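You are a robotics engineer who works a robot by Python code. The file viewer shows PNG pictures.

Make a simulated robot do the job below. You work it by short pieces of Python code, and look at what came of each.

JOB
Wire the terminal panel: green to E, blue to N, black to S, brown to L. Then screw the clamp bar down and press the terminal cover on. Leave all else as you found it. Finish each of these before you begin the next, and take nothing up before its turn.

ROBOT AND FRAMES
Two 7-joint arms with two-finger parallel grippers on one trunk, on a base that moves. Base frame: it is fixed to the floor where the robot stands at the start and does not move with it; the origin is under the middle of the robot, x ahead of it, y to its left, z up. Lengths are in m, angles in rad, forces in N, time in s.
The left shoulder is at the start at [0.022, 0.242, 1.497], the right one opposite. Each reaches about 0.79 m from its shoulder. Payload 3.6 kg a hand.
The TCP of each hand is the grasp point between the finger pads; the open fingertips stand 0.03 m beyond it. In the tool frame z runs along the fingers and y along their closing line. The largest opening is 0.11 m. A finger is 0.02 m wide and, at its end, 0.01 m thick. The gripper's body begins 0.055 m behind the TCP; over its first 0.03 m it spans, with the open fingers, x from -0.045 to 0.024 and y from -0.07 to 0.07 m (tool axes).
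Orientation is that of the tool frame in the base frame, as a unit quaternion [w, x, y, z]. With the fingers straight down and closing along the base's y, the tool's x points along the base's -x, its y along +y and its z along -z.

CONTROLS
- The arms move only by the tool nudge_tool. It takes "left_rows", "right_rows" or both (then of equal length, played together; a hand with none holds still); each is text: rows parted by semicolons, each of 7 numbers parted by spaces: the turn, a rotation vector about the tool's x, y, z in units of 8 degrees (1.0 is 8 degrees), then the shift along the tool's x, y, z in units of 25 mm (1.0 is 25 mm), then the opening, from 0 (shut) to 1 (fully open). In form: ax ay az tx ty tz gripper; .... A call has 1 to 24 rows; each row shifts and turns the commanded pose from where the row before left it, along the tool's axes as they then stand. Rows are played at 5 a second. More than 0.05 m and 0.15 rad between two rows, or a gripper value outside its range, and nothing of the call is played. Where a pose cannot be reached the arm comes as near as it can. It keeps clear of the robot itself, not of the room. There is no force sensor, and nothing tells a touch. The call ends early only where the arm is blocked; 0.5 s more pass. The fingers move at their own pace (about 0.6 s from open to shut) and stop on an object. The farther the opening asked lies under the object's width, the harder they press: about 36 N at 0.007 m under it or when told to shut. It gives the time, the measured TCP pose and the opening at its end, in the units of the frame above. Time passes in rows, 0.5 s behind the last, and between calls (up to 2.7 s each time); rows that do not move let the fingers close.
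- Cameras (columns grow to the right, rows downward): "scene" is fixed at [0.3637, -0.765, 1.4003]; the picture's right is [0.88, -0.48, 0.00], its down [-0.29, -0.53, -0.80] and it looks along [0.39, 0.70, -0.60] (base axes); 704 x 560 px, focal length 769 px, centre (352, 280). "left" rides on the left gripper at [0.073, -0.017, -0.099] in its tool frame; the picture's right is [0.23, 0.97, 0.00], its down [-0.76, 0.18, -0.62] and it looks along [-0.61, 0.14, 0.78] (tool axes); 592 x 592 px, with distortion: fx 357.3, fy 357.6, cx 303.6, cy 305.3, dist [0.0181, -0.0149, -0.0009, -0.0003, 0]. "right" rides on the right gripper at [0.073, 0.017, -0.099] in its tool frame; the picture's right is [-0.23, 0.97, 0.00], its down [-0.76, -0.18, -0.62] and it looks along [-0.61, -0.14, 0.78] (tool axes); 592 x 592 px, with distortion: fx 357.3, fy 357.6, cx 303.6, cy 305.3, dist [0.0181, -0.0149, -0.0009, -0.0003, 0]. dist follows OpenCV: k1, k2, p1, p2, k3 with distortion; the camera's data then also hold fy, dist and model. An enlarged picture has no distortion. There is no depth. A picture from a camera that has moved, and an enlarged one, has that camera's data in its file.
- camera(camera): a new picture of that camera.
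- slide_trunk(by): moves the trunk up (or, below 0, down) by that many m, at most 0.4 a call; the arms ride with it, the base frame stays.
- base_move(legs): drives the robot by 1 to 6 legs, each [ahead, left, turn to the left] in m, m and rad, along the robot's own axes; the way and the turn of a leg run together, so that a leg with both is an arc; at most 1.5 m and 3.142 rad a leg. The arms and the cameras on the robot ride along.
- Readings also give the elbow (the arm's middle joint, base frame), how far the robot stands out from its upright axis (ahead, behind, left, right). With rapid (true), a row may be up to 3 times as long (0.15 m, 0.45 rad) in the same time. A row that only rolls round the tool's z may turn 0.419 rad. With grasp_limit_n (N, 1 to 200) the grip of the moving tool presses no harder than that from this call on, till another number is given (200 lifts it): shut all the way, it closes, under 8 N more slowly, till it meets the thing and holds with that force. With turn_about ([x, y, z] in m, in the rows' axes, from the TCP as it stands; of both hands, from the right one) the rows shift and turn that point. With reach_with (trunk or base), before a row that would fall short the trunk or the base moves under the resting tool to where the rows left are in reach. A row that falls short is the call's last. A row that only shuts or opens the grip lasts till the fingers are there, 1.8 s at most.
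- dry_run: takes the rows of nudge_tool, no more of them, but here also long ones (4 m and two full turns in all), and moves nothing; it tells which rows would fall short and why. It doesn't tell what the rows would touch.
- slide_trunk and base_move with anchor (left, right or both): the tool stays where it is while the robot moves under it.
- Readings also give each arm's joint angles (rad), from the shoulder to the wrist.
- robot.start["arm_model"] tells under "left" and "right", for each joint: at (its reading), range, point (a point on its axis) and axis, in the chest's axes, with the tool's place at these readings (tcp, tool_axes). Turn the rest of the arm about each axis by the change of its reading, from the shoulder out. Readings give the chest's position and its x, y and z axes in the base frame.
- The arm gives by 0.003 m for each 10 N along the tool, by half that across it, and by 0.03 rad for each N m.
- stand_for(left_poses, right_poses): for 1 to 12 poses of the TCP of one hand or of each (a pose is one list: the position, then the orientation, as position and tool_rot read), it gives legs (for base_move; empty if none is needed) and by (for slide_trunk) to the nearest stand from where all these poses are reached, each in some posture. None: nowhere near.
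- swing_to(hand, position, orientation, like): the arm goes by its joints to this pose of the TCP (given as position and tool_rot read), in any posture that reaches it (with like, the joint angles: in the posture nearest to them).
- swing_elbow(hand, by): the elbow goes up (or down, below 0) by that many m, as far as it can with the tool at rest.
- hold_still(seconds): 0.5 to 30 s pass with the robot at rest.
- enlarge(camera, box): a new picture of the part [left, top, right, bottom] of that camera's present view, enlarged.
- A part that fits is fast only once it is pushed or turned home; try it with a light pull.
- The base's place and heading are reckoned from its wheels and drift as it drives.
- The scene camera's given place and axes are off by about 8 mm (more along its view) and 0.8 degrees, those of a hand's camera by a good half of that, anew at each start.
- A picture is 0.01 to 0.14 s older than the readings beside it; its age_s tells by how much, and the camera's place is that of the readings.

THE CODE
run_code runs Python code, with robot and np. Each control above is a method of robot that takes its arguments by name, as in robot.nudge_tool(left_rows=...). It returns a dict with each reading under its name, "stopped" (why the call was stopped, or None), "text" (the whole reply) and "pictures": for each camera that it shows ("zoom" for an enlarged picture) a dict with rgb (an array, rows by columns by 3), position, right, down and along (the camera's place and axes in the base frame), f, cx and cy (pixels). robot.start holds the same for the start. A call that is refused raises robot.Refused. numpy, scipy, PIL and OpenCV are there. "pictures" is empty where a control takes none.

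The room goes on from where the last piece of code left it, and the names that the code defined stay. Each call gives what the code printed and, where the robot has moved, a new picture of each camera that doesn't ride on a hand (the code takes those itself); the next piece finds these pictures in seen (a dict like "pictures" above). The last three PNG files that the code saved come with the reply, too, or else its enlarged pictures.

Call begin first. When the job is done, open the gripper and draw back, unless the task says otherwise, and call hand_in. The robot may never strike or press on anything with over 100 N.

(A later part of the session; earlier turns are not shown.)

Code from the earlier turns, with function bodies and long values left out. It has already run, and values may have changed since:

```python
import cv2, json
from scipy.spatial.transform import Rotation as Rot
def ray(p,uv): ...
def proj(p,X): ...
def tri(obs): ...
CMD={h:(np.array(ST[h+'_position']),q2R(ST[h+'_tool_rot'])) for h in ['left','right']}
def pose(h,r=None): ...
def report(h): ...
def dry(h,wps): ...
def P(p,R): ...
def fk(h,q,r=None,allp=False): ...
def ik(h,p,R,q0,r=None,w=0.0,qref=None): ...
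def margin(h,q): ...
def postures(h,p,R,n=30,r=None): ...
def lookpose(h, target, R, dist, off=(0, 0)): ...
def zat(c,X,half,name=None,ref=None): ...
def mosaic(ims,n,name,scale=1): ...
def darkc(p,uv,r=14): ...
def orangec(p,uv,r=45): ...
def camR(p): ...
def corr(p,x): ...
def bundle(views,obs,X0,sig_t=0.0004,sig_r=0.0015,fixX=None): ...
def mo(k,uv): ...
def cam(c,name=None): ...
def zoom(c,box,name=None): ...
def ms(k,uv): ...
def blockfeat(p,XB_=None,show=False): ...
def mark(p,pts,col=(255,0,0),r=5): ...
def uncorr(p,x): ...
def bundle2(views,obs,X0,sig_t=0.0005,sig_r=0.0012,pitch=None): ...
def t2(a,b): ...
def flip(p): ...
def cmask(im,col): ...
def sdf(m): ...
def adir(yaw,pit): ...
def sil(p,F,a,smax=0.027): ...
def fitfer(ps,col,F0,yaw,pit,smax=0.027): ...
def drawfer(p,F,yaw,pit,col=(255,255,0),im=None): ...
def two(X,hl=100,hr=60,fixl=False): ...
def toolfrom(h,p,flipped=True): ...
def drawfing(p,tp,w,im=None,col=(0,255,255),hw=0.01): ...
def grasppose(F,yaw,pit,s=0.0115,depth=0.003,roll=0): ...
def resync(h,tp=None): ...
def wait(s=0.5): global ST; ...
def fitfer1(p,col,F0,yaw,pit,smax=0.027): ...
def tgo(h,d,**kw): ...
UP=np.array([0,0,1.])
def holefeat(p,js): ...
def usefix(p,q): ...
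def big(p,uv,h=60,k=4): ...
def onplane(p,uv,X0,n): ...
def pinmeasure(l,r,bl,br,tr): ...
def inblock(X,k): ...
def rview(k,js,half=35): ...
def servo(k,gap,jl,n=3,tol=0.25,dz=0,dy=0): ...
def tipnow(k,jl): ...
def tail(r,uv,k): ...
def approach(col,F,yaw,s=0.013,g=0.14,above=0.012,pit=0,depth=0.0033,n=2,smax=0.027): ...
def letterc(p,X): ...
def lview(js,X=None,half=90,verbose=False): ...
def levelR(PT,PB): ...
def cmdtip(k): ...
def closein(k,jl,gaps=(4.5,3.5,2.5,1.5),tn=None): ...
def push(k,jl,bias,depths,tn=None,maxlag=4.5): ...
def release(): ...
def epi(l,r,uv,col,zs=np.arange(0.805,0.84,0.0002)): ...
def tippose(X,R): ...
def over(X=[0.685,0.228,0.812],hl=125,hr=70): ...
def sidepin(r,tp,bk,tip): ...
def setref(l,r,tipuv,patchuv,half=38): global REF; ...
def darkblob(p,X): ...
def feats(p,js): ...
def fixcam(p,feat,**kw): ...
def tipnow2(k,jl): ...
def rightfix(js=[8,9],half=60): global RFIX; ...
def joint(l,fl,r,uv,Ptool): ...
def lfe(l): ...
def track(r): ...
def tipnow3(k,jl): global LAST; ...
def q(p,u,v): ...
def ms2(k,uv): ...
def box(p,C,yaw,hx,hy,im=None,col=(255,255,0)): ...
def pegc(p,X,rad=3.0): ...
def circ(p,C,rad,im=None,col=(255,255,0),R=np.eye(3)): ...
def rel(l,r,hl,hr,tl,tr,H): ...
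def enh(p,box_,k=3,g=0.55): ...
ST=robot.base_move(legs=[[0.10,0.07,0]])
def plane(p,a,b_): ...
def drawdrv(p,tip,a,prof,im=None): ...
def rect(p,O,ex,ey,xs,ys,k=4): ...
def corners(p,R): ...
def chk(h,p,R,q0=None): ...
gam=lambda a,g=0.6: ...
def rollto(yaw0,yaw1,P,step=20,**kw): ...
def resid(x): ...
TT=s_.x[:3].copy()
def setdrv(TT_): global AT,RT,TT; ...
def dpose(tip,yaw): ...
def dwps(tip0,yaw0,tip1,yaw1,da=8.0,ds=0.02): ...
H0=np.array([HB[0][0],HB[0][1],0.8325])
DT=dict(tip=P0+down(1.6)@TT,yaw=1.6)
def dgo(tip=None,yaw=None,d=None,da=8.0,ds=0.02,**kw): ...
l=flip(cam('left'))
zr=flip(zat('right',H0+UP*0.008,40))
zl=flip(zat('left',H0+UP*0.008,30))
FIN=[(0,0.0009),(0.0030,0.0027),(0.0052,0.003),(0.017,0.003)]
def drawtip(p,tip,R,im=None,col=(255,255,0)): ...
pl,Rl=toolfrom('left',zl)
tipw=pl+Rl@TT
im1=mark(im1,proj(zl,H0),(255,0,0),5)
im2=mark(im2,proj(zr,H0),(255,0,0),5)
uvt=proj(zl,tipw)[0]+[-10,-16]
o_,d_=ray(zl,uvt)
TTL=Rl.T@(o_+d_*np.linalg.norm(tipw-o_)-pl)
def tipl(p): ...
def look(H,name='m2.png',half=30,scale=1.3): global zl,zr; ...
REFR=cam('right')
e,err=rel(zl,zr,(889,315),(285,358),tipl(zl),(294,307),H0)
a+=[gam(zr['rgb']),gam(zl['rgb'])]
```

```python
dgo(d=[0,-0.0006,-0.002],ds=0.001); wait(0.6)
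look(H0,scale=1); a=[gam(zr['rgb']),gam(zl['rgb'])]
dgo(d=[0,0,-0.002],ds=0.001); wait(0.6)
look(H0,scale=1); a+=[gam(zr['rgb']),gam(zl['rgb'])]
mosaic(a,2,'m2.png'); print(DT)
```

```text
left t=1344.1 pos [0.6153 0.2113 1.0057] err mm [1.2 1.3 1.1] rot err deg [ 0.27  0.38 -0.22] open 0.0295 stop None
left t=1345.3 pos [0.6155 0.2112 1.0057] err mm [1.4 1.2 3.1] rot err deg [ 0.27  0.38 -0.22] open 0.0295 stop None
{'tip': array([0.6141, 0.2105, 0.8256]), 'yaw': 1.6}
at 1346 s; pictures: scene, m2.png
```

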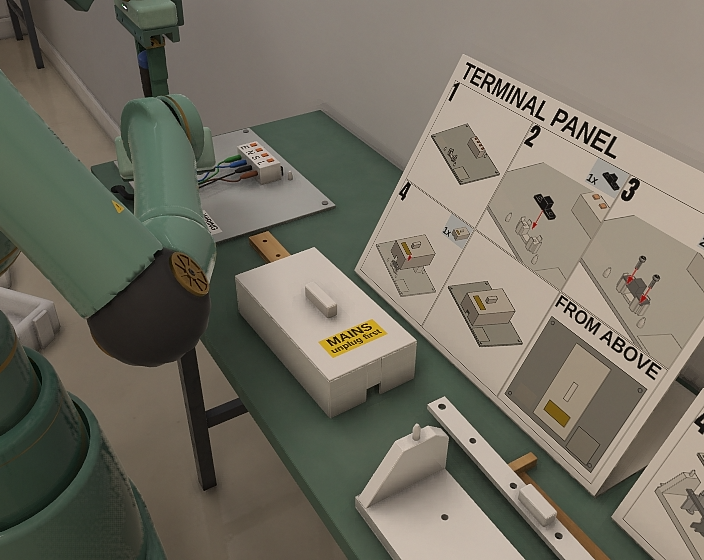

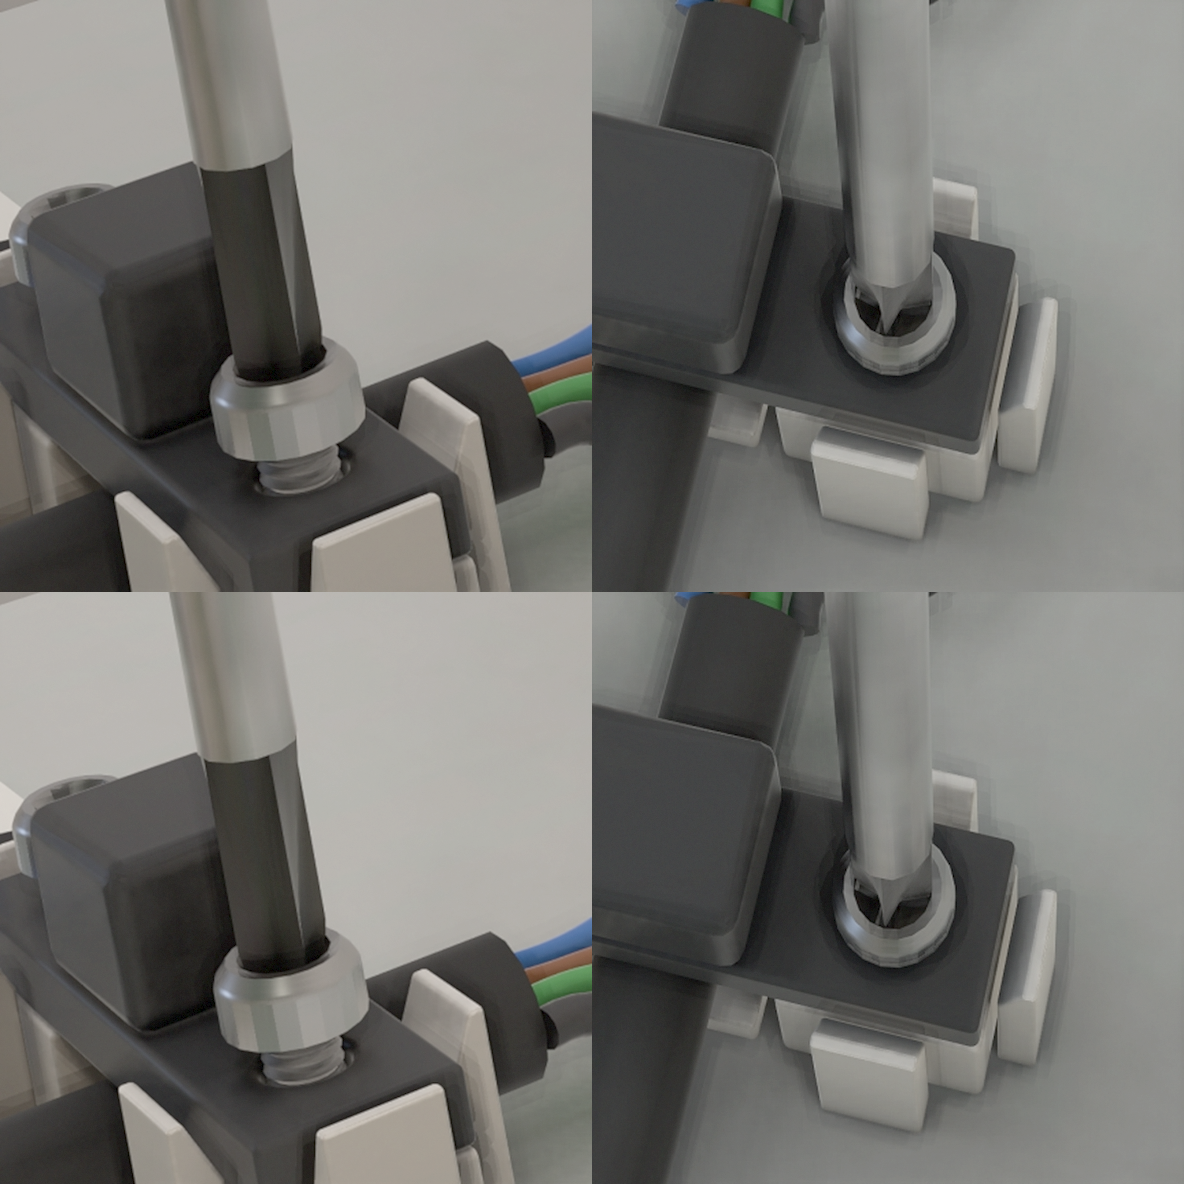

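```python
SEAT0=DT['tip'].copy()
a=[]
def side(H,half=30):
    p=flip(zat('right',H+UP*0.002,half,ref=REFR)); return p
a.append(gam(side(H0)['rgb']))
for dy in [-30,-60,-90]:
    dgo(yaw=DT['yaw']+dy,d=[0,0,0.0008*dy/360],da=6); wait(0.5)
    a.append(gam(side(H0)['rgb']))
mosaic(a,2,'m2.png'); print(DT,ST['left_joint angles'])
```

```text
left t=1347.3 pos [0.6137 0.2095 1.0044] err mm [-0.1 -0.6  1.9] rot err deg [ 0.43  0.14 -0.09] open 0.0289 stop None
left t=1350.2 pos [0.6142 0.2127 1.0052] err mm [0.6 2.2 2.8] rot err deg [0.29 0.4  0.02] open 0.0289 stop None
left t=1354.0 pos [0.6157 0.2126 1.0057] err mm [1.6 1.6 3.5] rot err deg [0.64 0.2  0.  ] open 0.0289 stop None
{'tip': array([0.6141, 0.2105, 0.8252]), 'yaw': -178.4} [1.812, 0.511, -1.929, 2.171, 1.944, -1.487, -1.037]
at 1354 s; pictures: scene, m2.png
```

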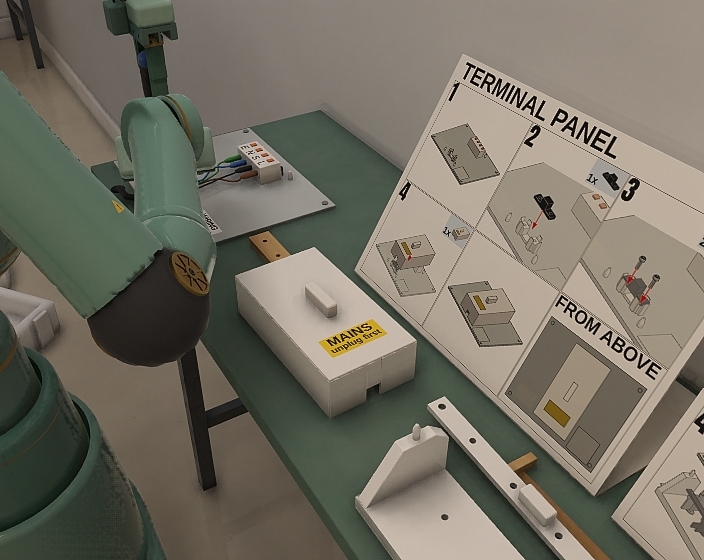

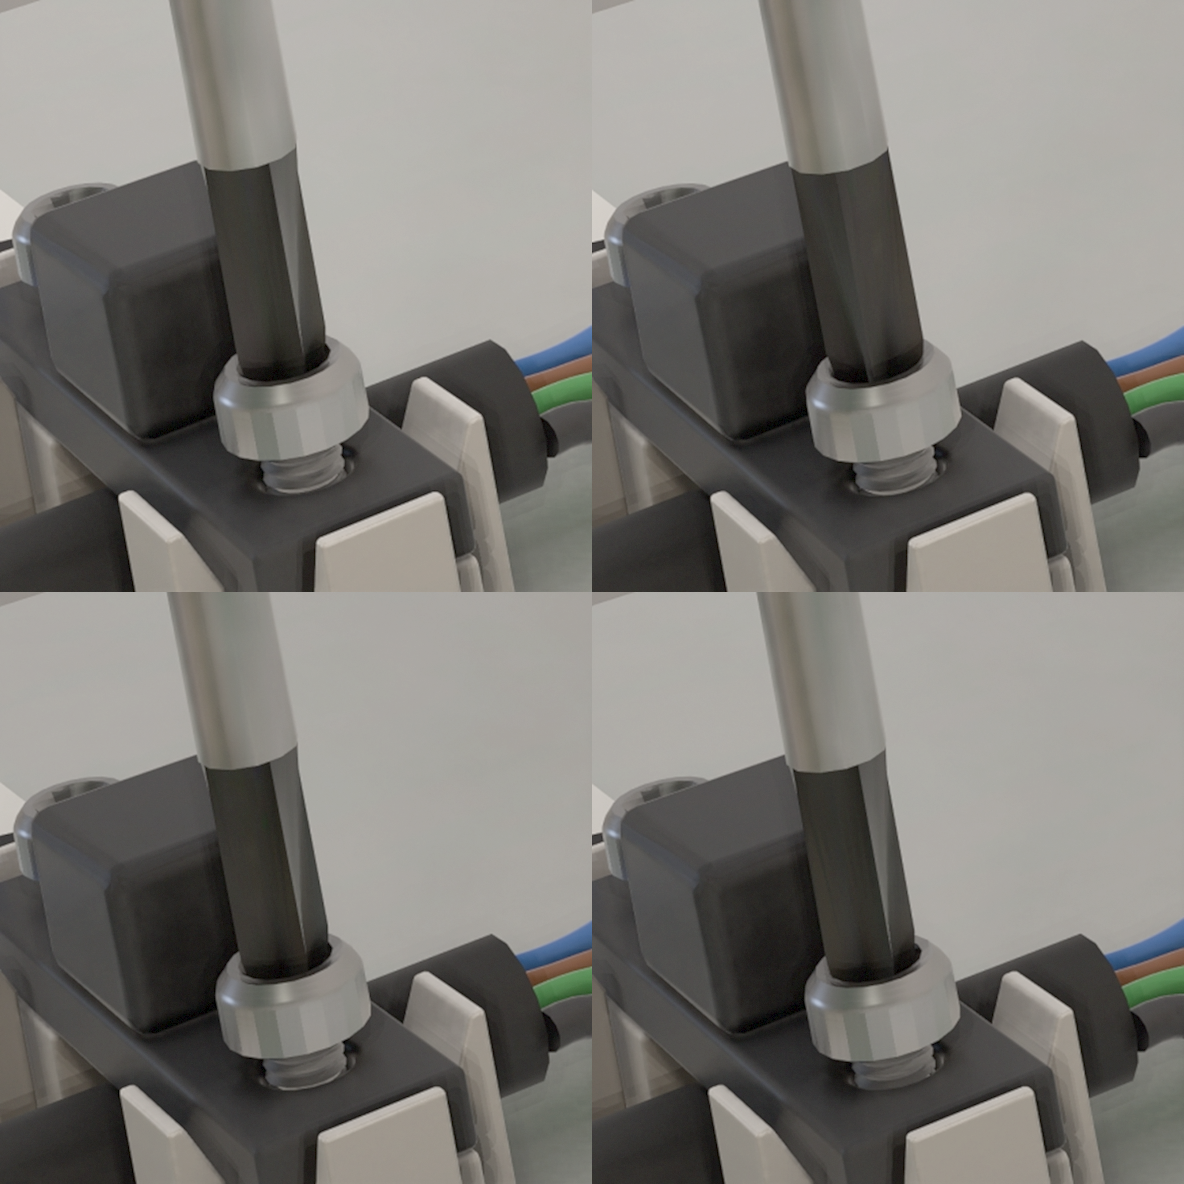

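```python
dgo(yaw=-268.4,d=[0,0,-0.0003],da=6); wait(0.4)
a=[gam(side(H0)['rgb'])]
SEAT0[2]=DT['tip'][2]
dgo(d=[0,0,0.009],ds=0.002); wait(0.5)
a.append(gam(side(H0)['rgb']))
dgo(yaw=1.6,da=8); wait(0.7)
look(H0); a+=[gam(zr['rgb']),mark(gam(zl['rgb']),tipl(zl)[None],(255,0,0),5)]
mosaic(a,2,'m2.png'); print(DT,ST['left_joint angles'])
```

```text
left t=1357.8 pos [0.6156 0.212  1.0059] err mm [1.  1.5 4. ] rot err deg [ 0.28 -0.15 -0.14] open 0.0289 stop None
Traceback (most recent call last):
  File "code156", line 1, in <module>
    dgo(yaw=-268.4,d=[0,0,-0.0003],da=6); wait(0.4)
                                          ~~~~^^^^^
  File "code33", line 10, in wait
    ST=robot.hold_still(seconds=s)
Refused: 0.4 is not a number from 0.5 to 30
at 1358 s; pictures: scene
```

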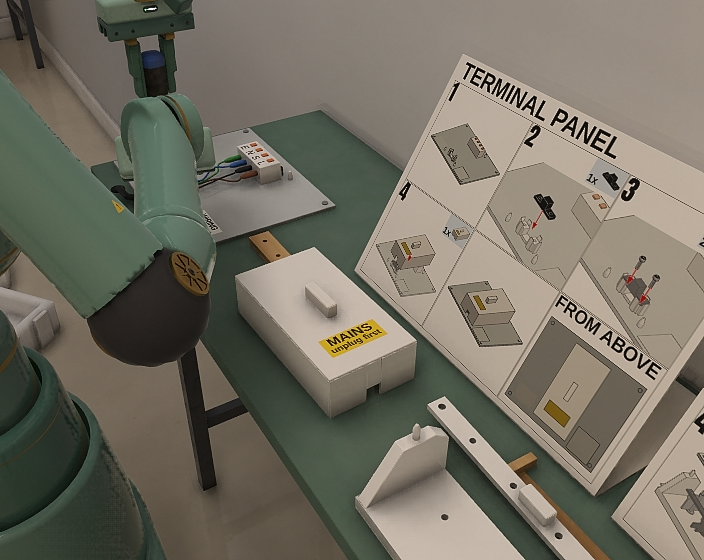

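```python
a=[gam(side(H0)['rgb'])]
SEAT0[2]=DT['tip'][2]
dgo(d=[0,0,0.009],ds=0.002); wait(0.5)
a.append(gam(side(H0)['rgb']))
dgo(yaw=1.6,da=8); wait(0.7)
look(H0); a+=[gam(zr['rgb']),mark(gam(zl['rgb']),tipl(zl)[None],(255,0,0),5)]
mosaic(a,2,'m2.png'); print(DT,ST['left_joint angles'])
```

```text
left t=1359.0 pos [0.6136 0.2117 1.0103] err mm [-1.   1.2 -0.6] rot err deg [ 0.03  0.09 -0.14] open 0.0289 stop None
left t=1367.2 pos [0.6148 0.2111 1.0119] err mm [0.7 1.1 1. ] rot err deg [-0.18  0.26 -0.11] open 0.0289 stop None
{'tip': array([0.6141, 0.2105, 0.8339]), 'yaw': 1.6} [2.178, 0.288, -2.3, 2.152, 2.033, -1.019, 1.899]
at 1368 s; pictures: scene, m2.png
```

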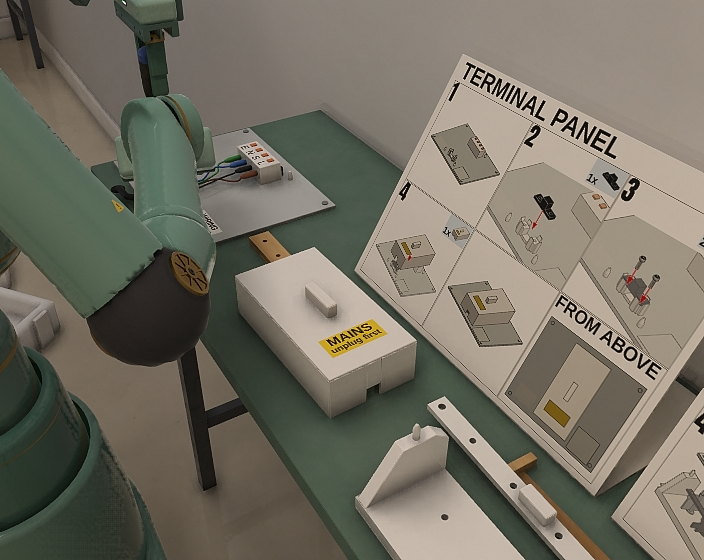

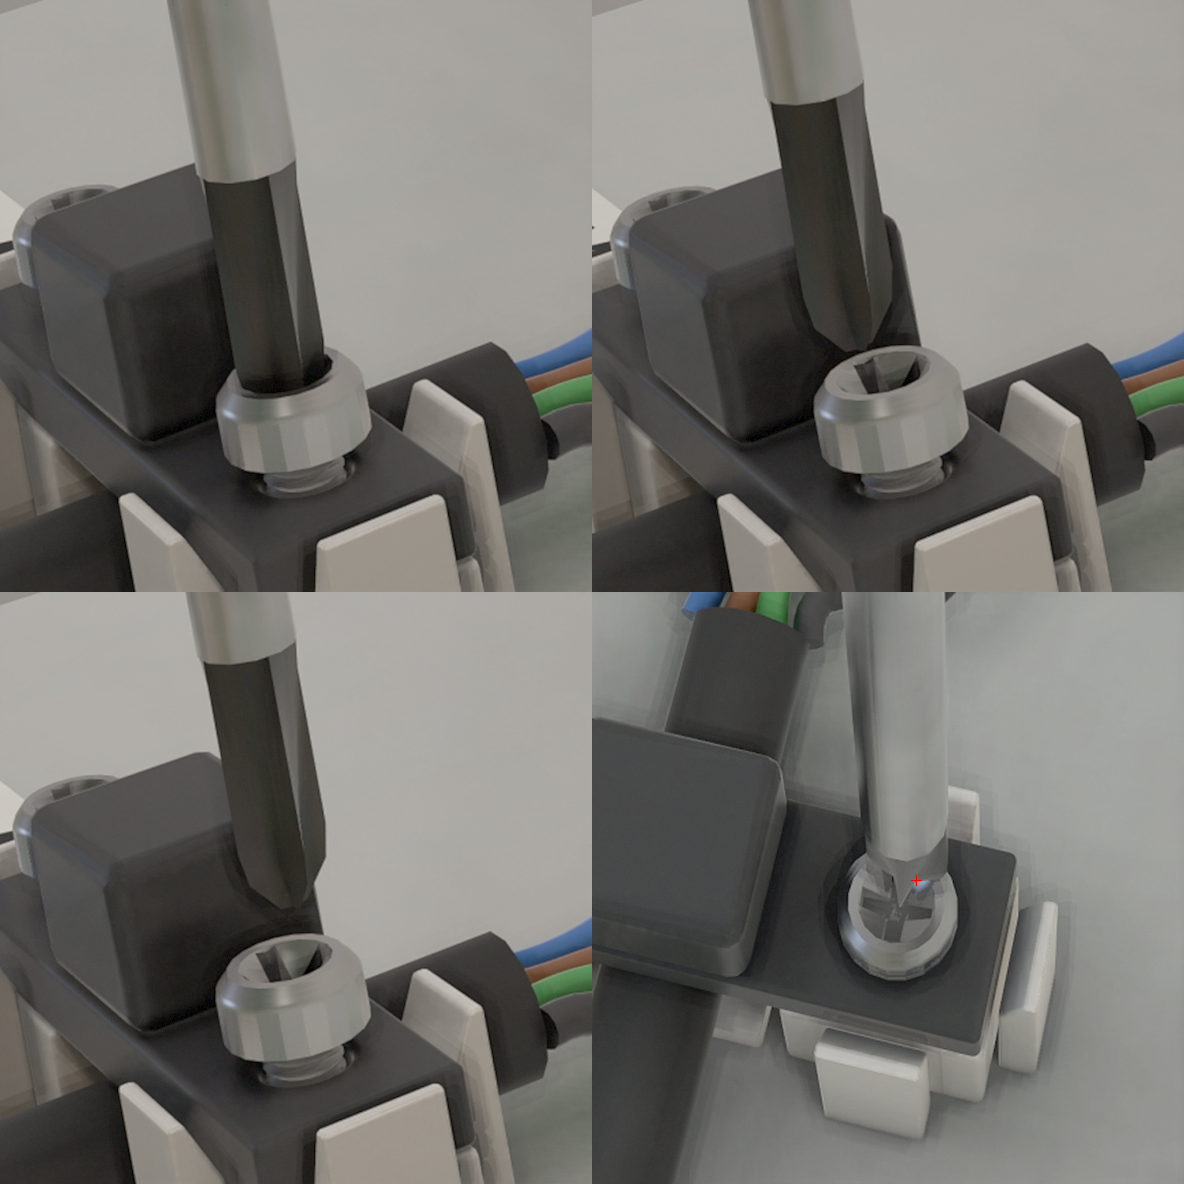

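```python
def roterr(h='left'):
    p,R=pose(h); return np.degrees(Rot.from_matrix(R@CMD[h][1].T).as_rotvec())
def stroke(SEAT,H,ang=270,y0=1.6,lift=True,da=7):
    out=[]
    dgo(SEAT+[0,0,0.005],ds=0.002,quiet=True)
    dgo(SEAT,ds=0.0012); 
    out.append(gam(side(H)['rgb']))
    dz=-0.0008*ang/360
    ok=dgo(yaw=y0-ang,d=[0,0,dz],da=da); SEAT[2]+=dz
    out.append(gam(side(H)['rgb']))
    if ok and lift:
        dgo(d=[0,0,0.009],ds=0.003,quiet=True)
        dgo(yaw=y0,da=8.2,quiet=True); wait(0.5)
        out.append(gam(side(H)['rgb']))
    return out
a=stroke(SEAT0,H0); a+=stroke(SEAT0,H0)
mosaic(a,3,'m2.png'); print(DT)
```

```text
left t=1370.1 pos [0.6149 0.2103 1.0049] err mm [0.8 0.3 3. ] rot err deg [-0.19  0.49 -0.1 ] open 0.0289 stop None
left t=1378.9 pos [0.6154 0.2128 1.0049] err mm [0.8 2.3 3.6] rot err deg [ 0.2  -0.07  0.34] open 0.0289 stop None
left t=1389.8 pos [0.614  0.2118 1.0039] err mm [-0.1  1.8  2.6] rot err deg [-0.41  0.26 -0.34] open 0.0289 stop None
left t=1398.3 pos [0.616  0.2133 1.0049] err mm [1.4 2.8 4.2] rot err deg [-0.13 -0.24 -0.3 ] open 0.0289 stop None
{'tip': array([0.6141, 0.2105, 0.8327]), 'yaw': 1.6}
at 1407 s; pictures: scene, m2.png
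```

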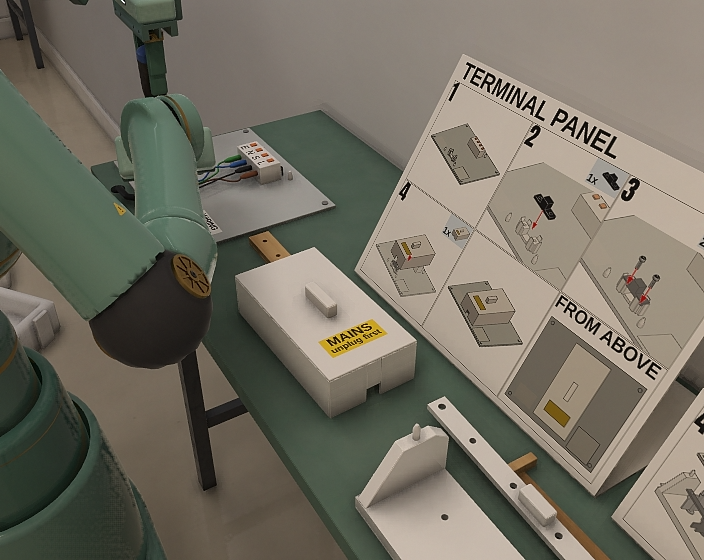

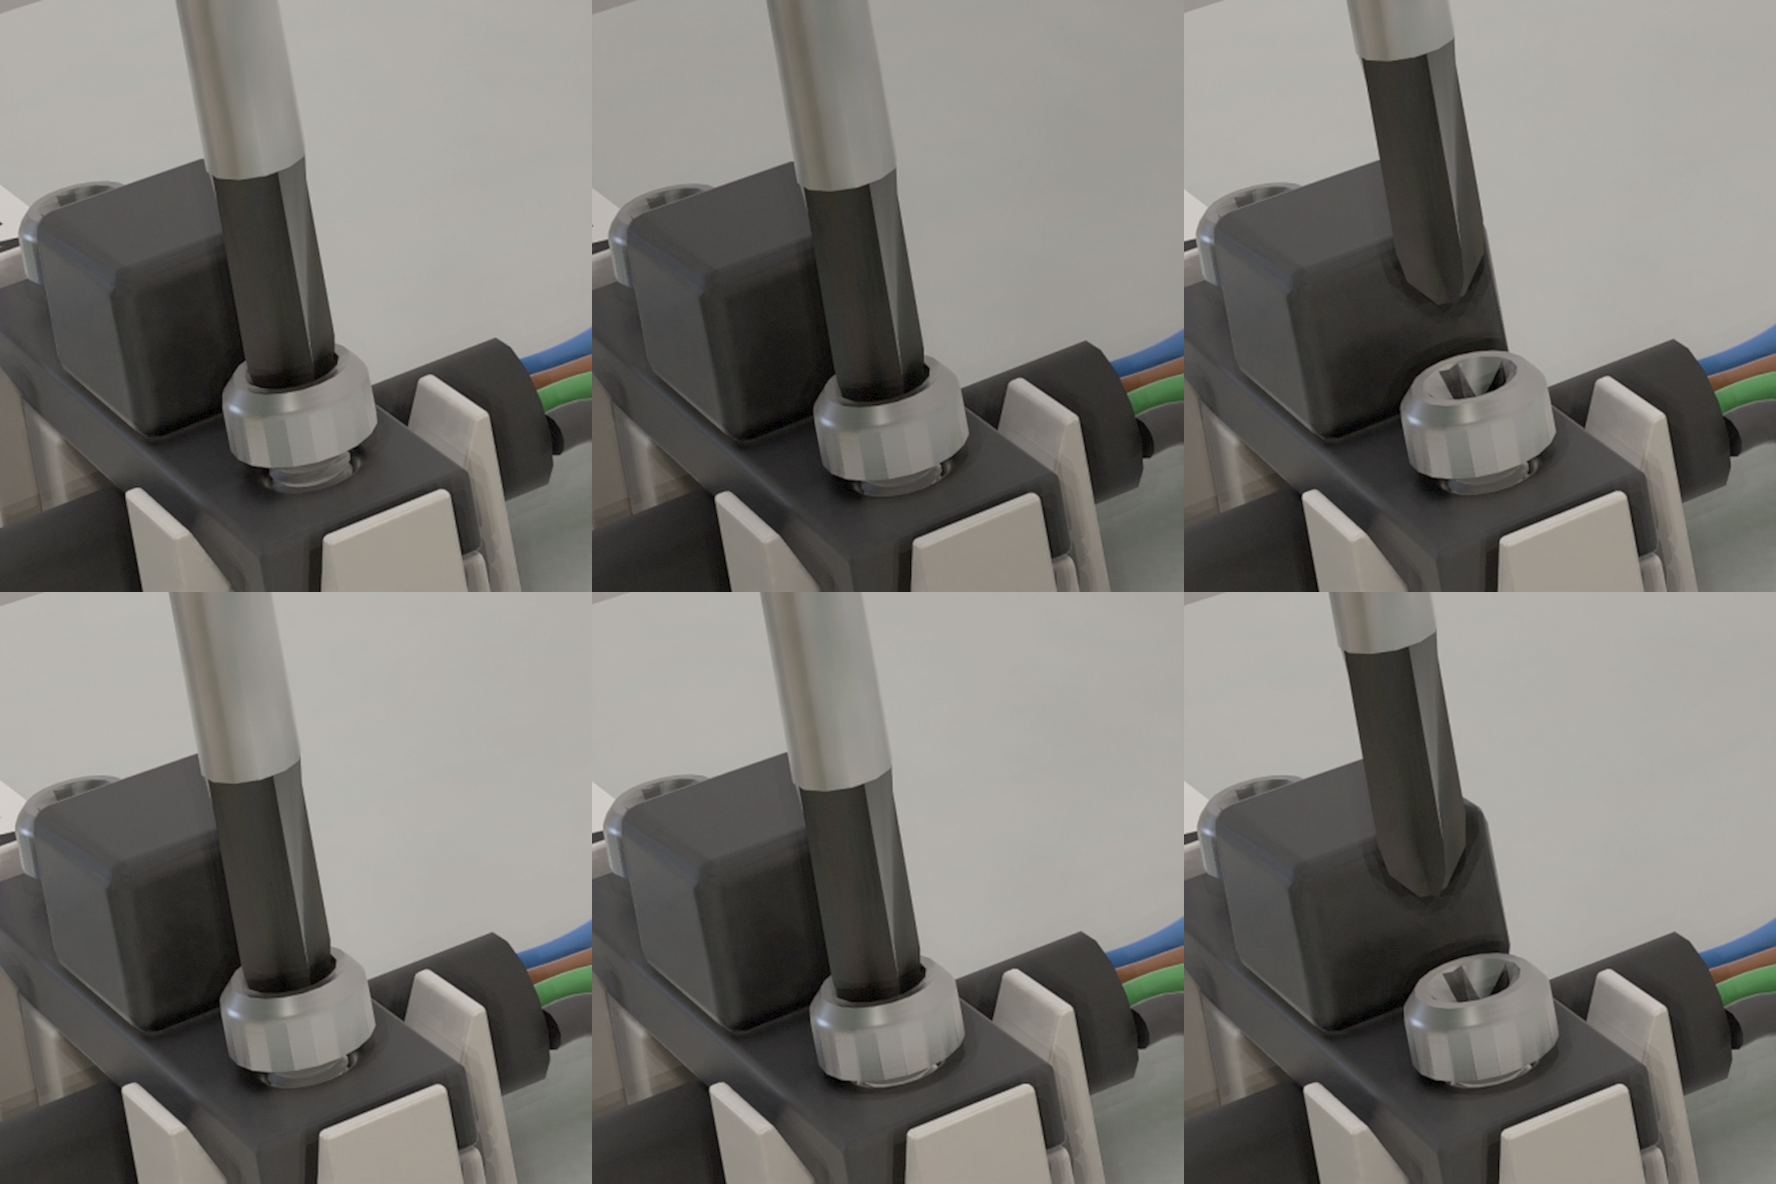

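```python
report('left')
look(H0,scale=1); print(tipl(zl))
```

```text
left t=1407.2 pos [0.615  0.2123 1.0129] err mm [0.9 2.3 3.2] rot err deg [-0.07  0.49  0.01] open 0.0289 stop None
[294.6305 287.7505]
at 1407 s; pictures: m2.png
```

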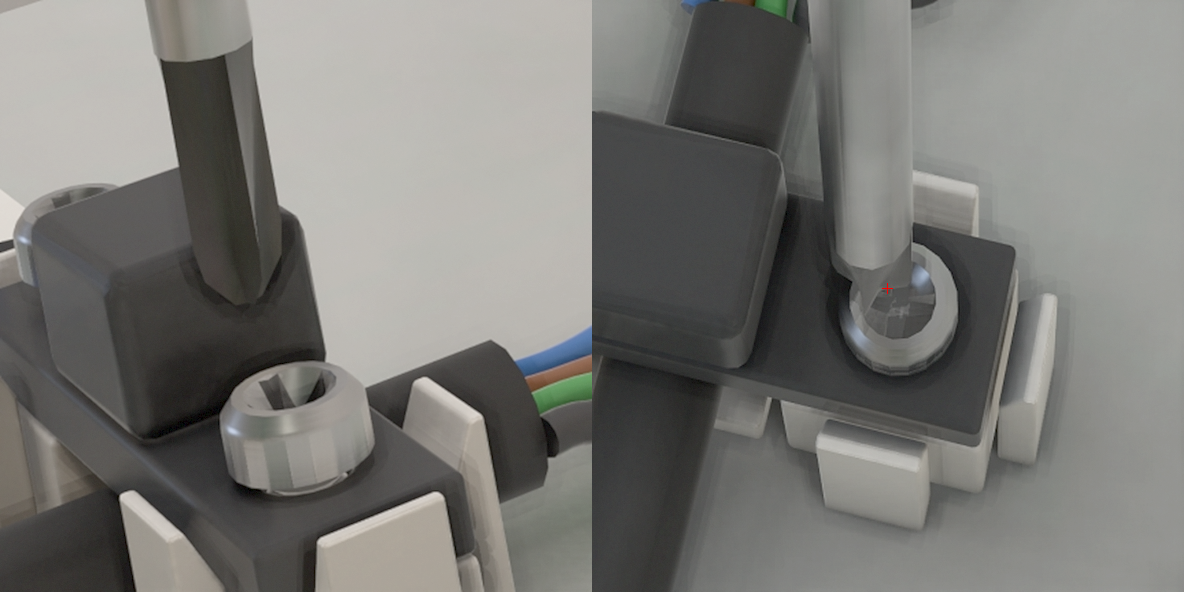

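```python
e,err=rel(zl,zr,(901,299),(295,384),(876,278),(245,304),H0); print(e,err)
l2=flip(cam('left'))
cr=lambda p: cv2.resize(gam(p['rgb'][200:460,190:380]),None,fx=3,fy=3,interpolation=cv2.INTER_CUBIC)
A,B=cr(l),cr(l2)
mosaic([A,B,(A//2+B//2)],3,'m2.png')
```

```text
[-0.92  1.87  4.97] [0.6432 0.6432]
at 1407 s; pictures: m2.png
```

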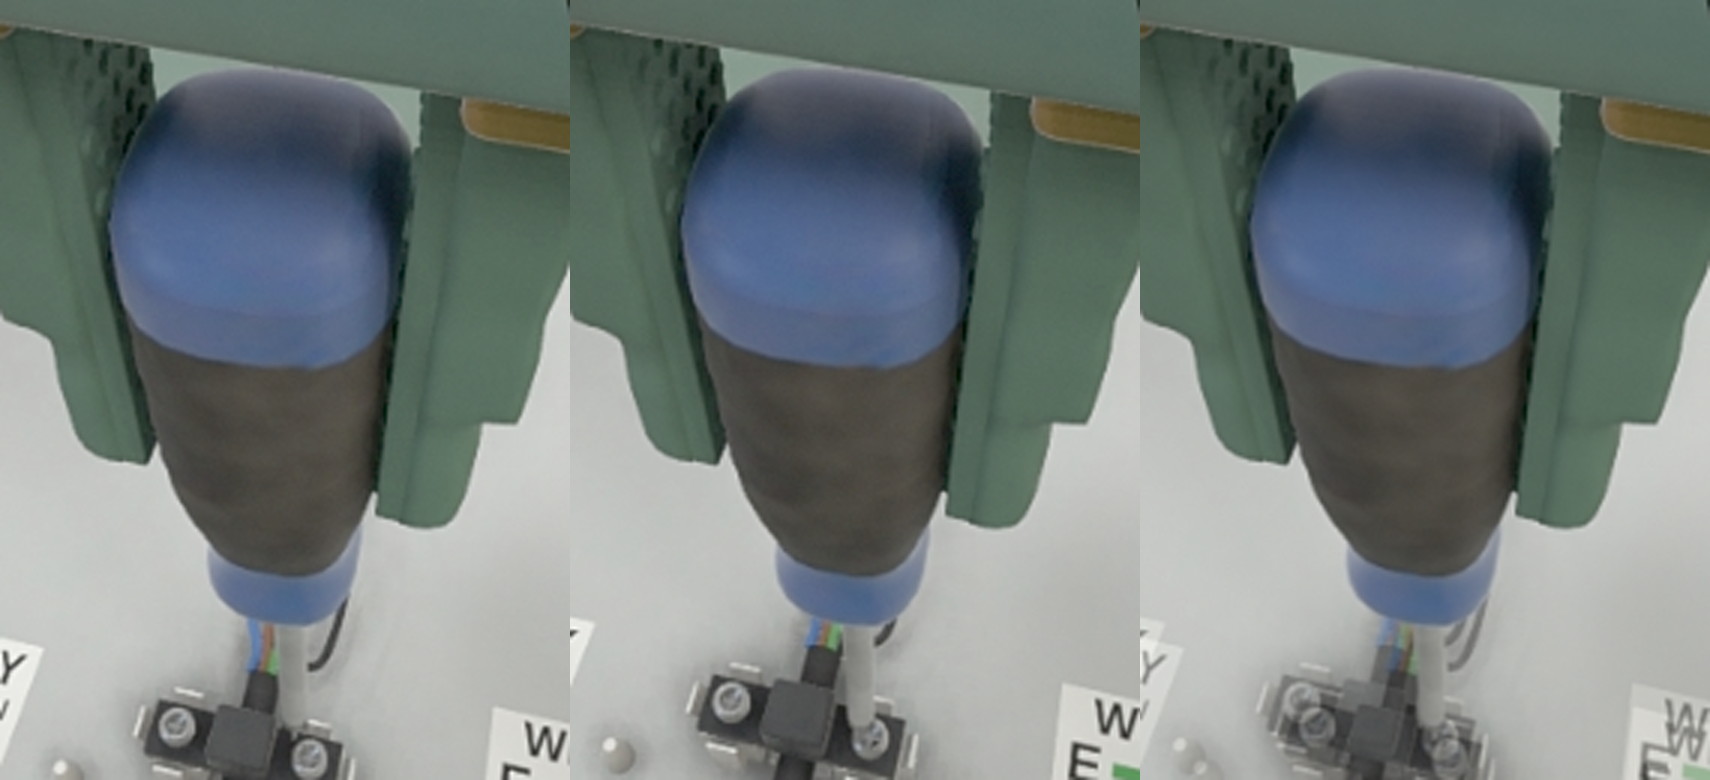

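```python
SEAT0[:2]+=[0.0010,-0.0015]; SEAT0[2]-=0.0005
a=stroke(SEAT0,H0)
report('left')
look(H0,scale=1); a=a[:2]+[gam(zr['rgb']),mark(gam(zl['rgb']),tipl(zl)[None],(255,0,0),5)]
mosaic(a,2,'m2.png'); print(DT)
```

```text
left t=1409.2 pos [0.6173 0.2108 1.004 ] err mm [2.2 2.3 3.8] rot err deg [-0.08  0.72 -0.33] open 0.0289 stop None
left t=1417.8 pos [0.6167 0.2112 1.0024] err mm [1.1 2.2 2.8] rot err deg [0.44 0.01 0.02] open 0.0289 stop None
left t=1426.7 pos [0.6144 0.2109 1.0122] err mm [-0.7  2.4  3.6] rot err deg [-0.07  0.49 -0.22] open 0.0289 stop None
{'tip': array([0.6151, 0.209 , 0.8316]), 'yaw': 1.6}
at 1427 s; pictures: scene, m2.png
```

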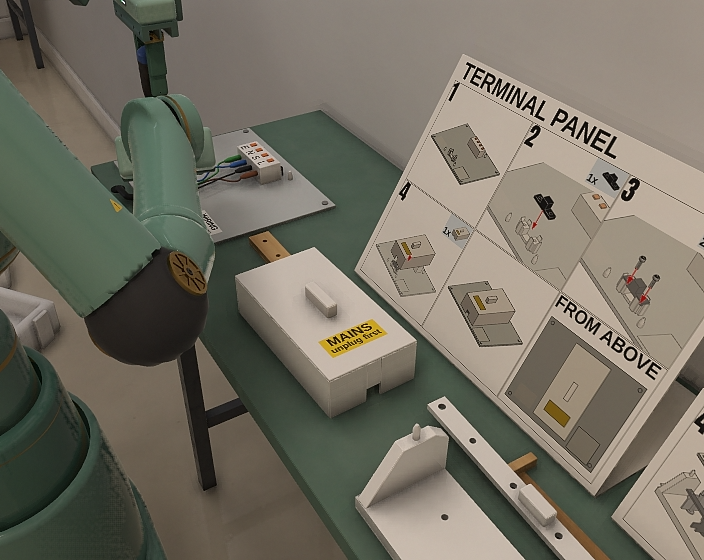

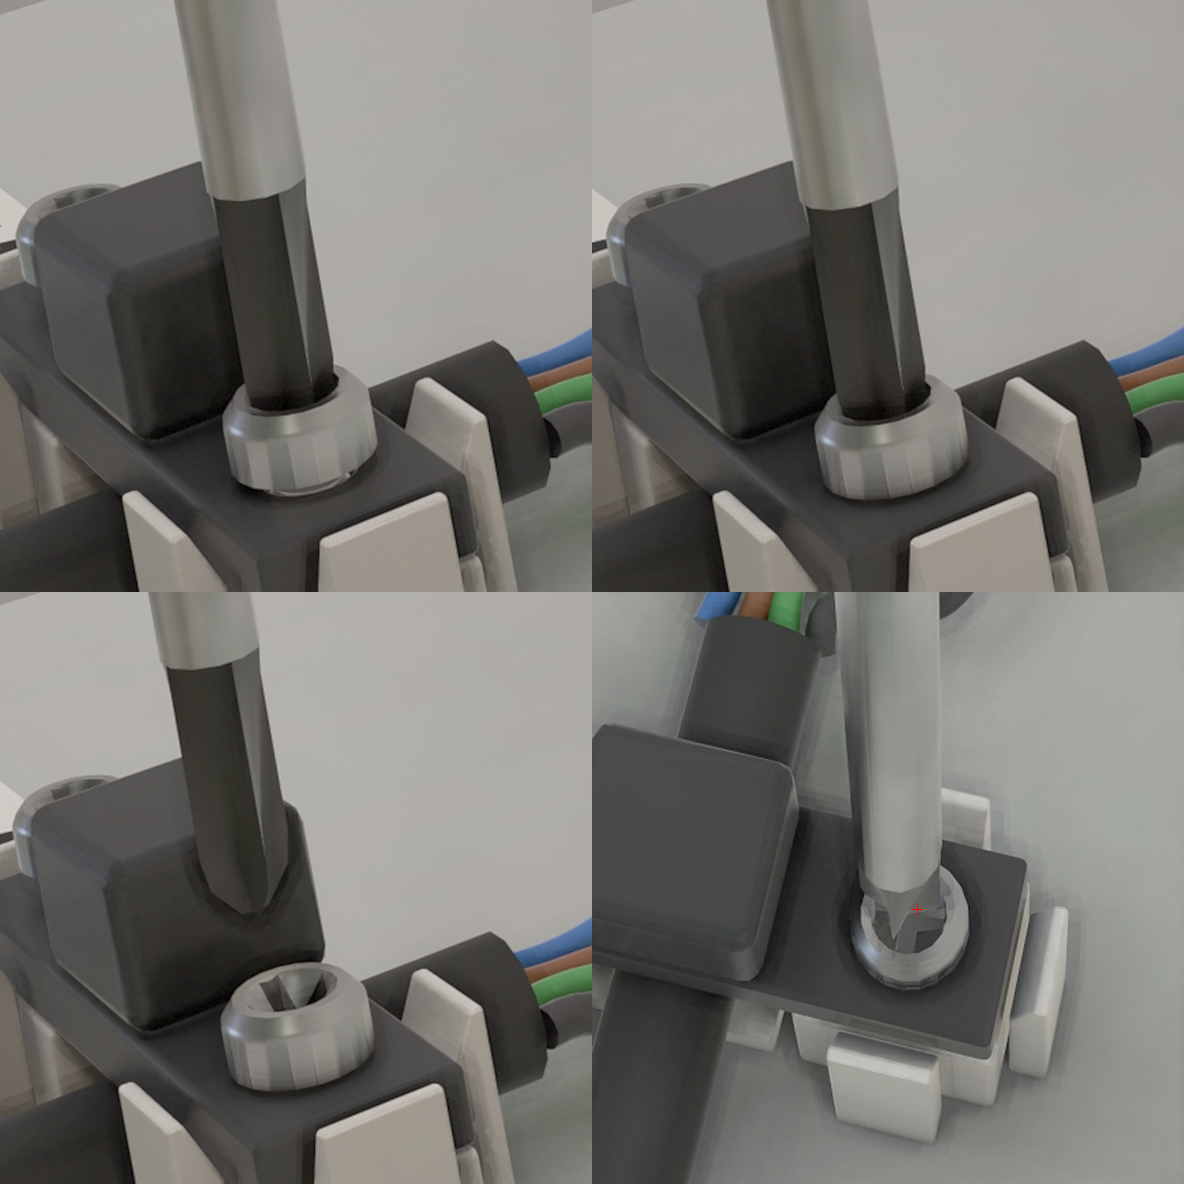

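```python
e,err=rel(zl,zr,(912,914),(296,989),(905,907),(254,913),H0); print(e,err)
SEAT0[:2]-=e[:2]/1000*0.8
dgo(SEAT0+[0,0,0.005],ds=0.002); wait(0.5)
a=[gam(side(H0)['rgb'])]
SEAT0[2]-=0.002
dgo(SEAT0,ds=0.0012); wait(0.5)
a.append(gam(side(H0)['rgb']))
for k in range(3):
    dgo(yaw=DT['yaw']-90,d=[0,0,-0.0002],da=6); wait(0.5); print(roterr().round(2))
    a.append(gam(side(H0)['rgb']))
    if abs(roterr()[2])>0.8: break
SEAT0[2]=DT['tip'][2]
mosaic(a,3,'m2.png'); print(DT)
```

```text
[-1.29  0.24  5.2 ] [0.3558 0.3558]
left t=1427.4 pos [0.616  0.2111 1.0075] err mm [-0.1  2.8  2.9] rot err deg [-0.07  0.49 -0.22] open 0.0289 stop None
left t=1429.3 pos [0.6158 0.2096 1.0033] err mm [-0.3  1.3  5.7] rot err deg [ 0.04  0.72 -0.22] open 0.0289 stop None
left t=1433.2 pos [0.614  0.2119 1.0021] err mm [-1.6  3.1  4.7] rot err deg [0.12 0.56 0.02] open 0.0289 stop None
[0.2  0.65 0.02]
left t=1437.1 pos [0.6152 0.2144 1.0025] err mm [-0.9  5.1  5.3] rot err deg [ 0.52  0.2  -0.11] open 0.0289 stop None
[ 0.52  0.2  -0.23]
left t=1441.1 pos [0.6166 0.2116 1.0024] err mm [-0.   2.8  5.4] rot err deg [ 0.03  0.25 -0.14] open 0.0289 stop None
[ 0.11  0.17 -0.14]
{'tip': array([0.6161, 0.2088, 0.82  ]), 'yaw': -268.4}
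at 1442 s; pictures: scene, m2.png
```

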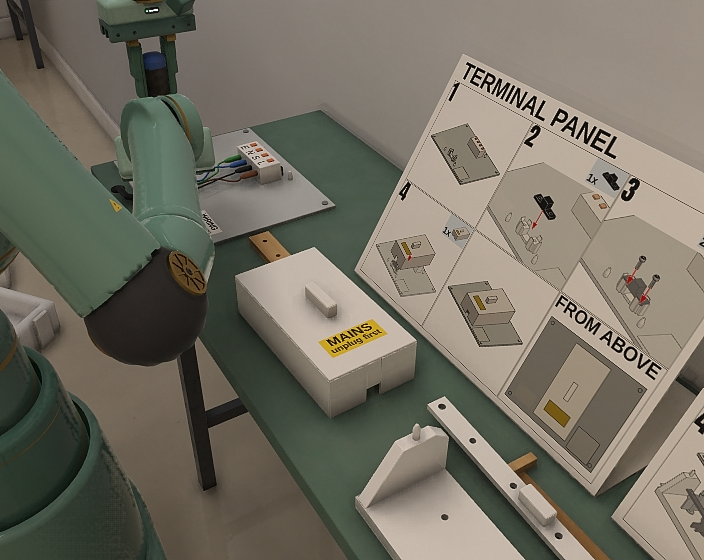

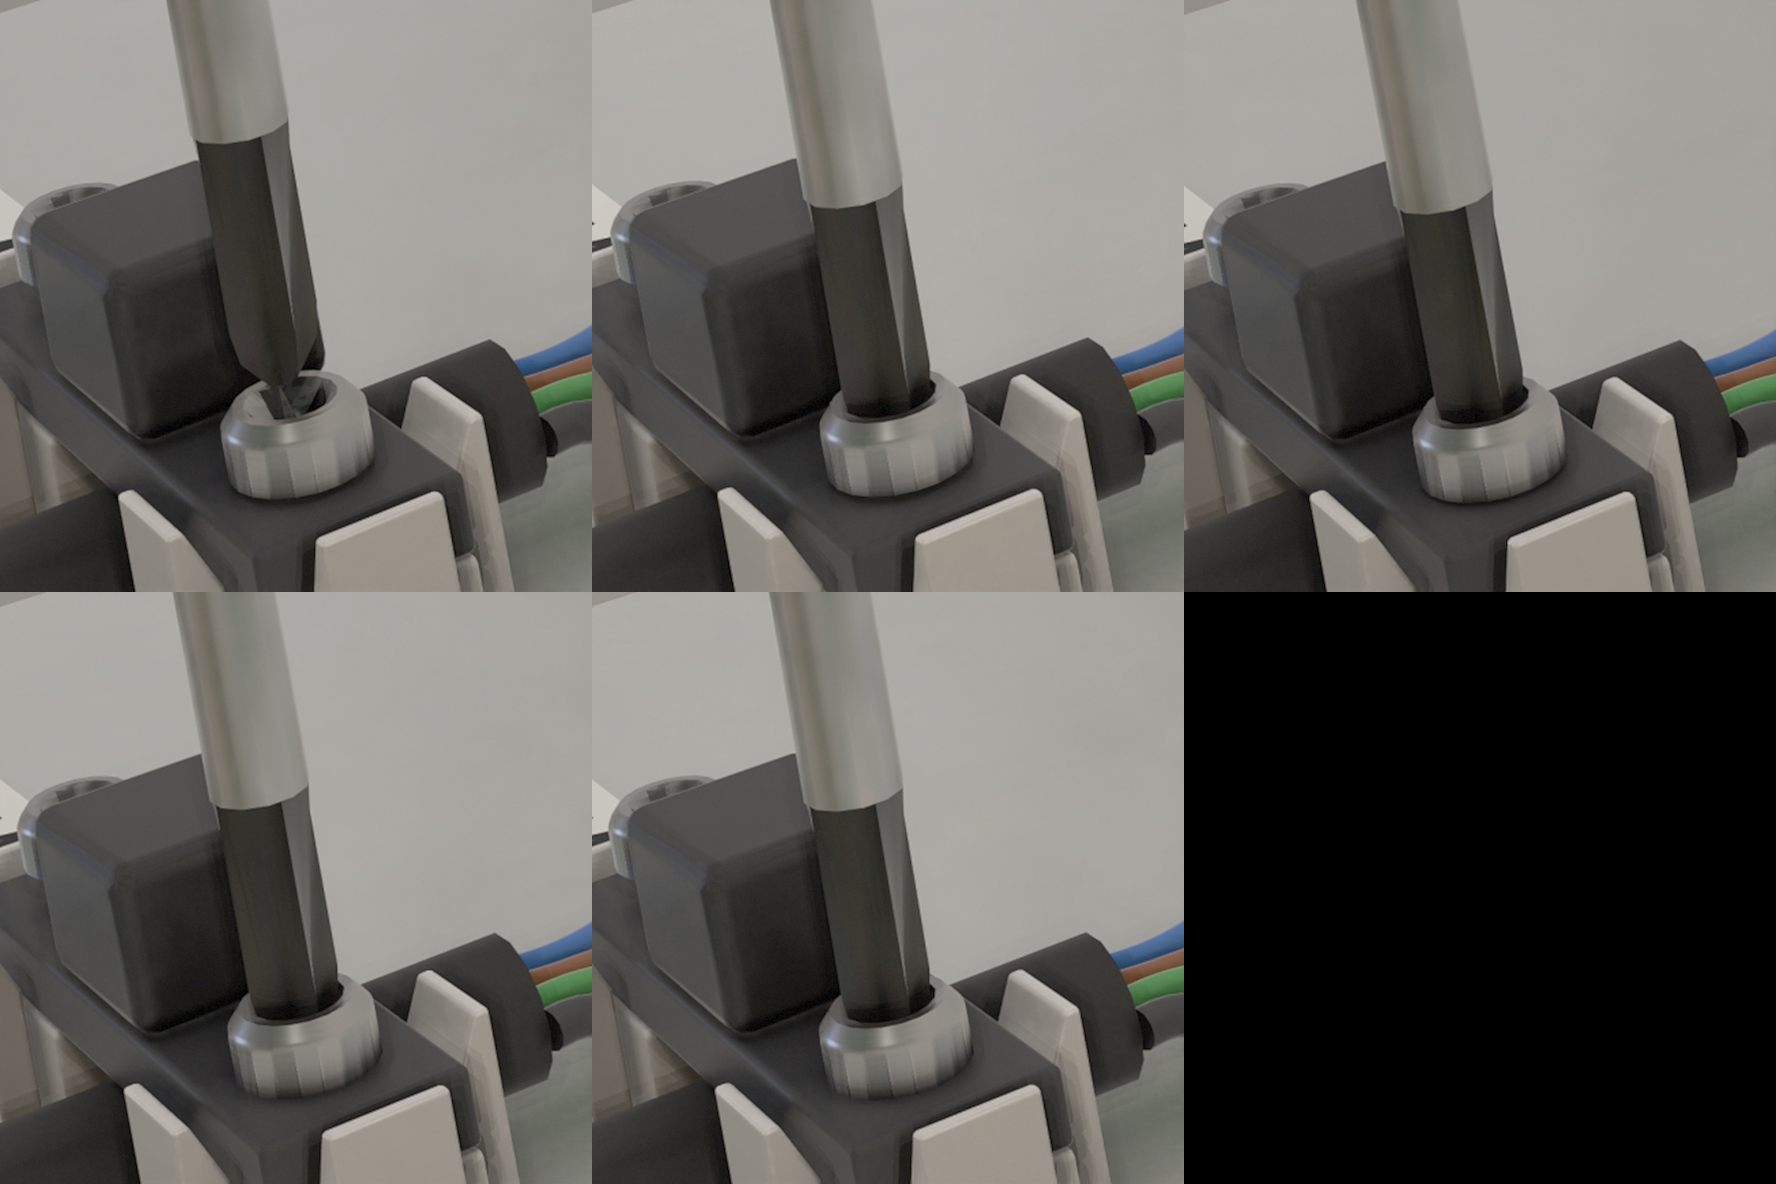

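```python
dgo(d=[0,0,0.010],ds=0.003,quiet=True)
dgo(yaw=1.6,da=8.2); wait(0.5)
look(H0,scale=1); print(tipl(zl),DT)
```

```text
left t=1450.1 pos [0.6167 0.2111 1.0103] err mm [0.6 2.8 3.3] rot err deg [-0.19  0.6   0.01] open 0.0289 stop None
[304.5305 297.6505] {'tip': array([0.6161, 0.2088, 0.83  ]), 'yaw': 1.6}
at 1451 s; pictures: scene, m2.png
```

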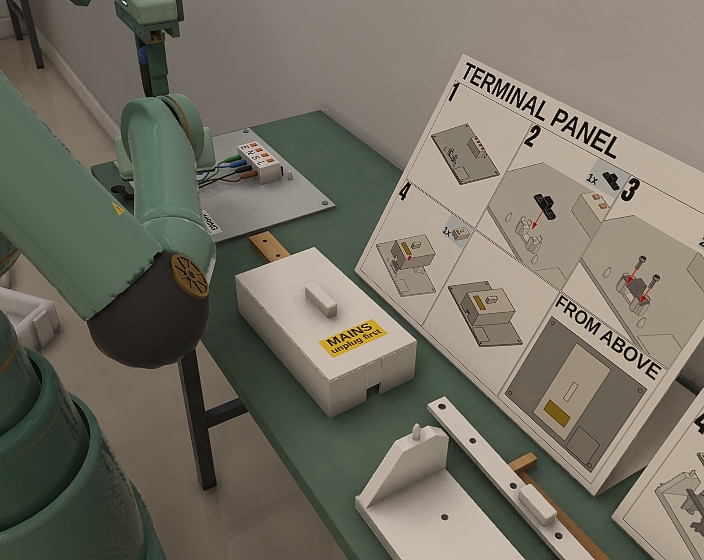

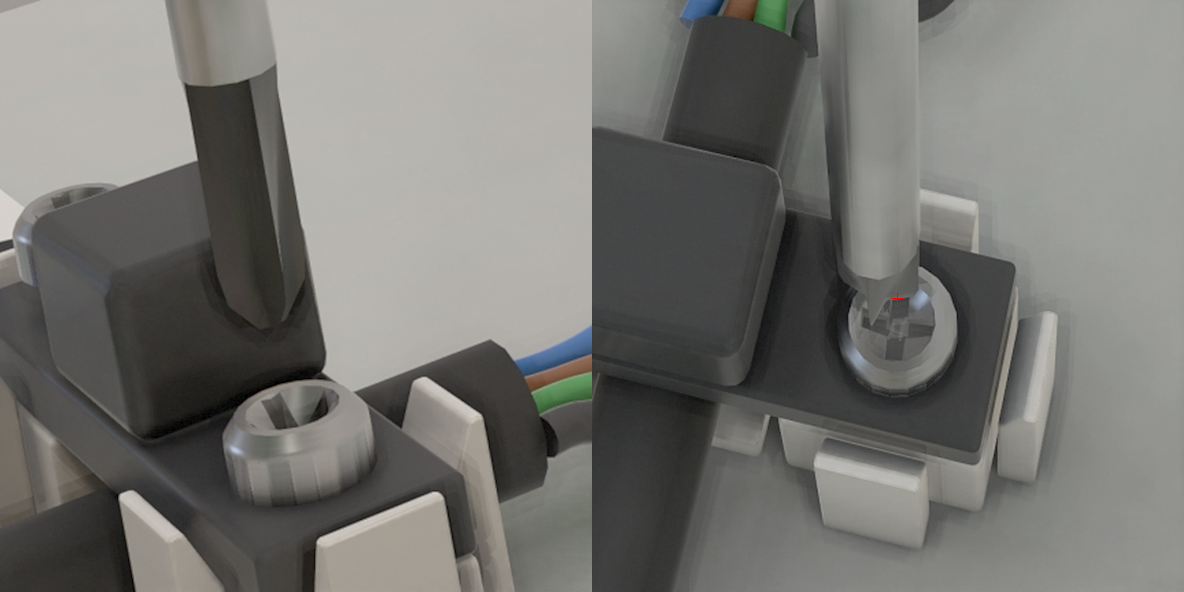

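```python
e,err=rel(zl,zr,(900,320),(297,406),(884,290),(270,328),H0); print(e,err)
SEAT0[:2]-=e[:2]/1000*0.8
dgo(SEAT0+[0,0,0.006],ds=0.002)
SEAT0[2]-=0.0015
dgo(SEAT0,ds=0.0012); wait(0.5)
a=[gam(side(H0)['rgb'])]
def tighten(H,n,step=15,lim=0.7,a=None):
    for k in range(n):
        ok=dgo(yaw=DT['yaw']-step,d=[0,0,-0.0008*step/360],da=4,quiet=True); wait(0.5)
        p,R=pose('left'); er=roterr()
        print(round(DT['yaw'],1),er.round(2),((p-CMD['left'][0])*1000).round(1),ST['left_opening'])
        if a is not None: a.append(gam(side(H)['rgb']))
        if not ok or er[2]>lim or ST['left_opening']>0.0296: break
tighten(H0,11,a=a)
mosaic(a,4,'m2.png',scale=0.75); print(DT)
```

```text
[0.15 1.38 4.54] [0.4585 0.4585]
left t=1451.5 pos [0.6167 0.2098 1.0068] err mm [0.7 2.6 3.8] rot err deg [-0.08  0.72 -0.1 ] open 0.0289 stop None
left t=1453.4 pos [0.616  0.209  1.0022] err mm [-0.   1.8  6.7] rot err deg [ 0.27  0.61 -0.1 ] open 0.0289 stop None
-13.4 [0.04 1.   0.08] [0.5 2.8 6.8] 0.0289
-28.4 [ 0.1   0.7  -0.08] [-0.2  2.8  7.4] 0.0289
-43.4 [ 0.38  0.77 -0.02] [-2.   1.7  8.4] 0.0289
-58.4 [ 0.18  0.79 -0.  ] [-2.   2.8  7.3] 0.0289
-73.4 [0.22 1.14 0.08] [0.1 3.5 8.2] 0.0289
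-88.4 [0.35 1.13 0.19] [-0.2  3.4  8.2] 0.0289
-103.4 [0.27 1.2  0.17] [-1.2  2.9  7.9] 0.0289
-118.4 [0.46 1.31 0.25] [-1.3  2.2  7.8] 0.0289
-133.4 [0.82 1.31 0.07] [-0.9  1.9  7.8] 0.0289
-148.4 [0.88 1.01 0.34] [-1.7  2.1  7.8] 0.0289
-163.4 [1.01 1.2  0.41] [-1.2  2.1  7.8] 0.0289
{'tip': array([0.616 , 0.2077, 0.8181]), 'yaw': -163.4}
at 1474 s; pictures: scene, m2.png
```

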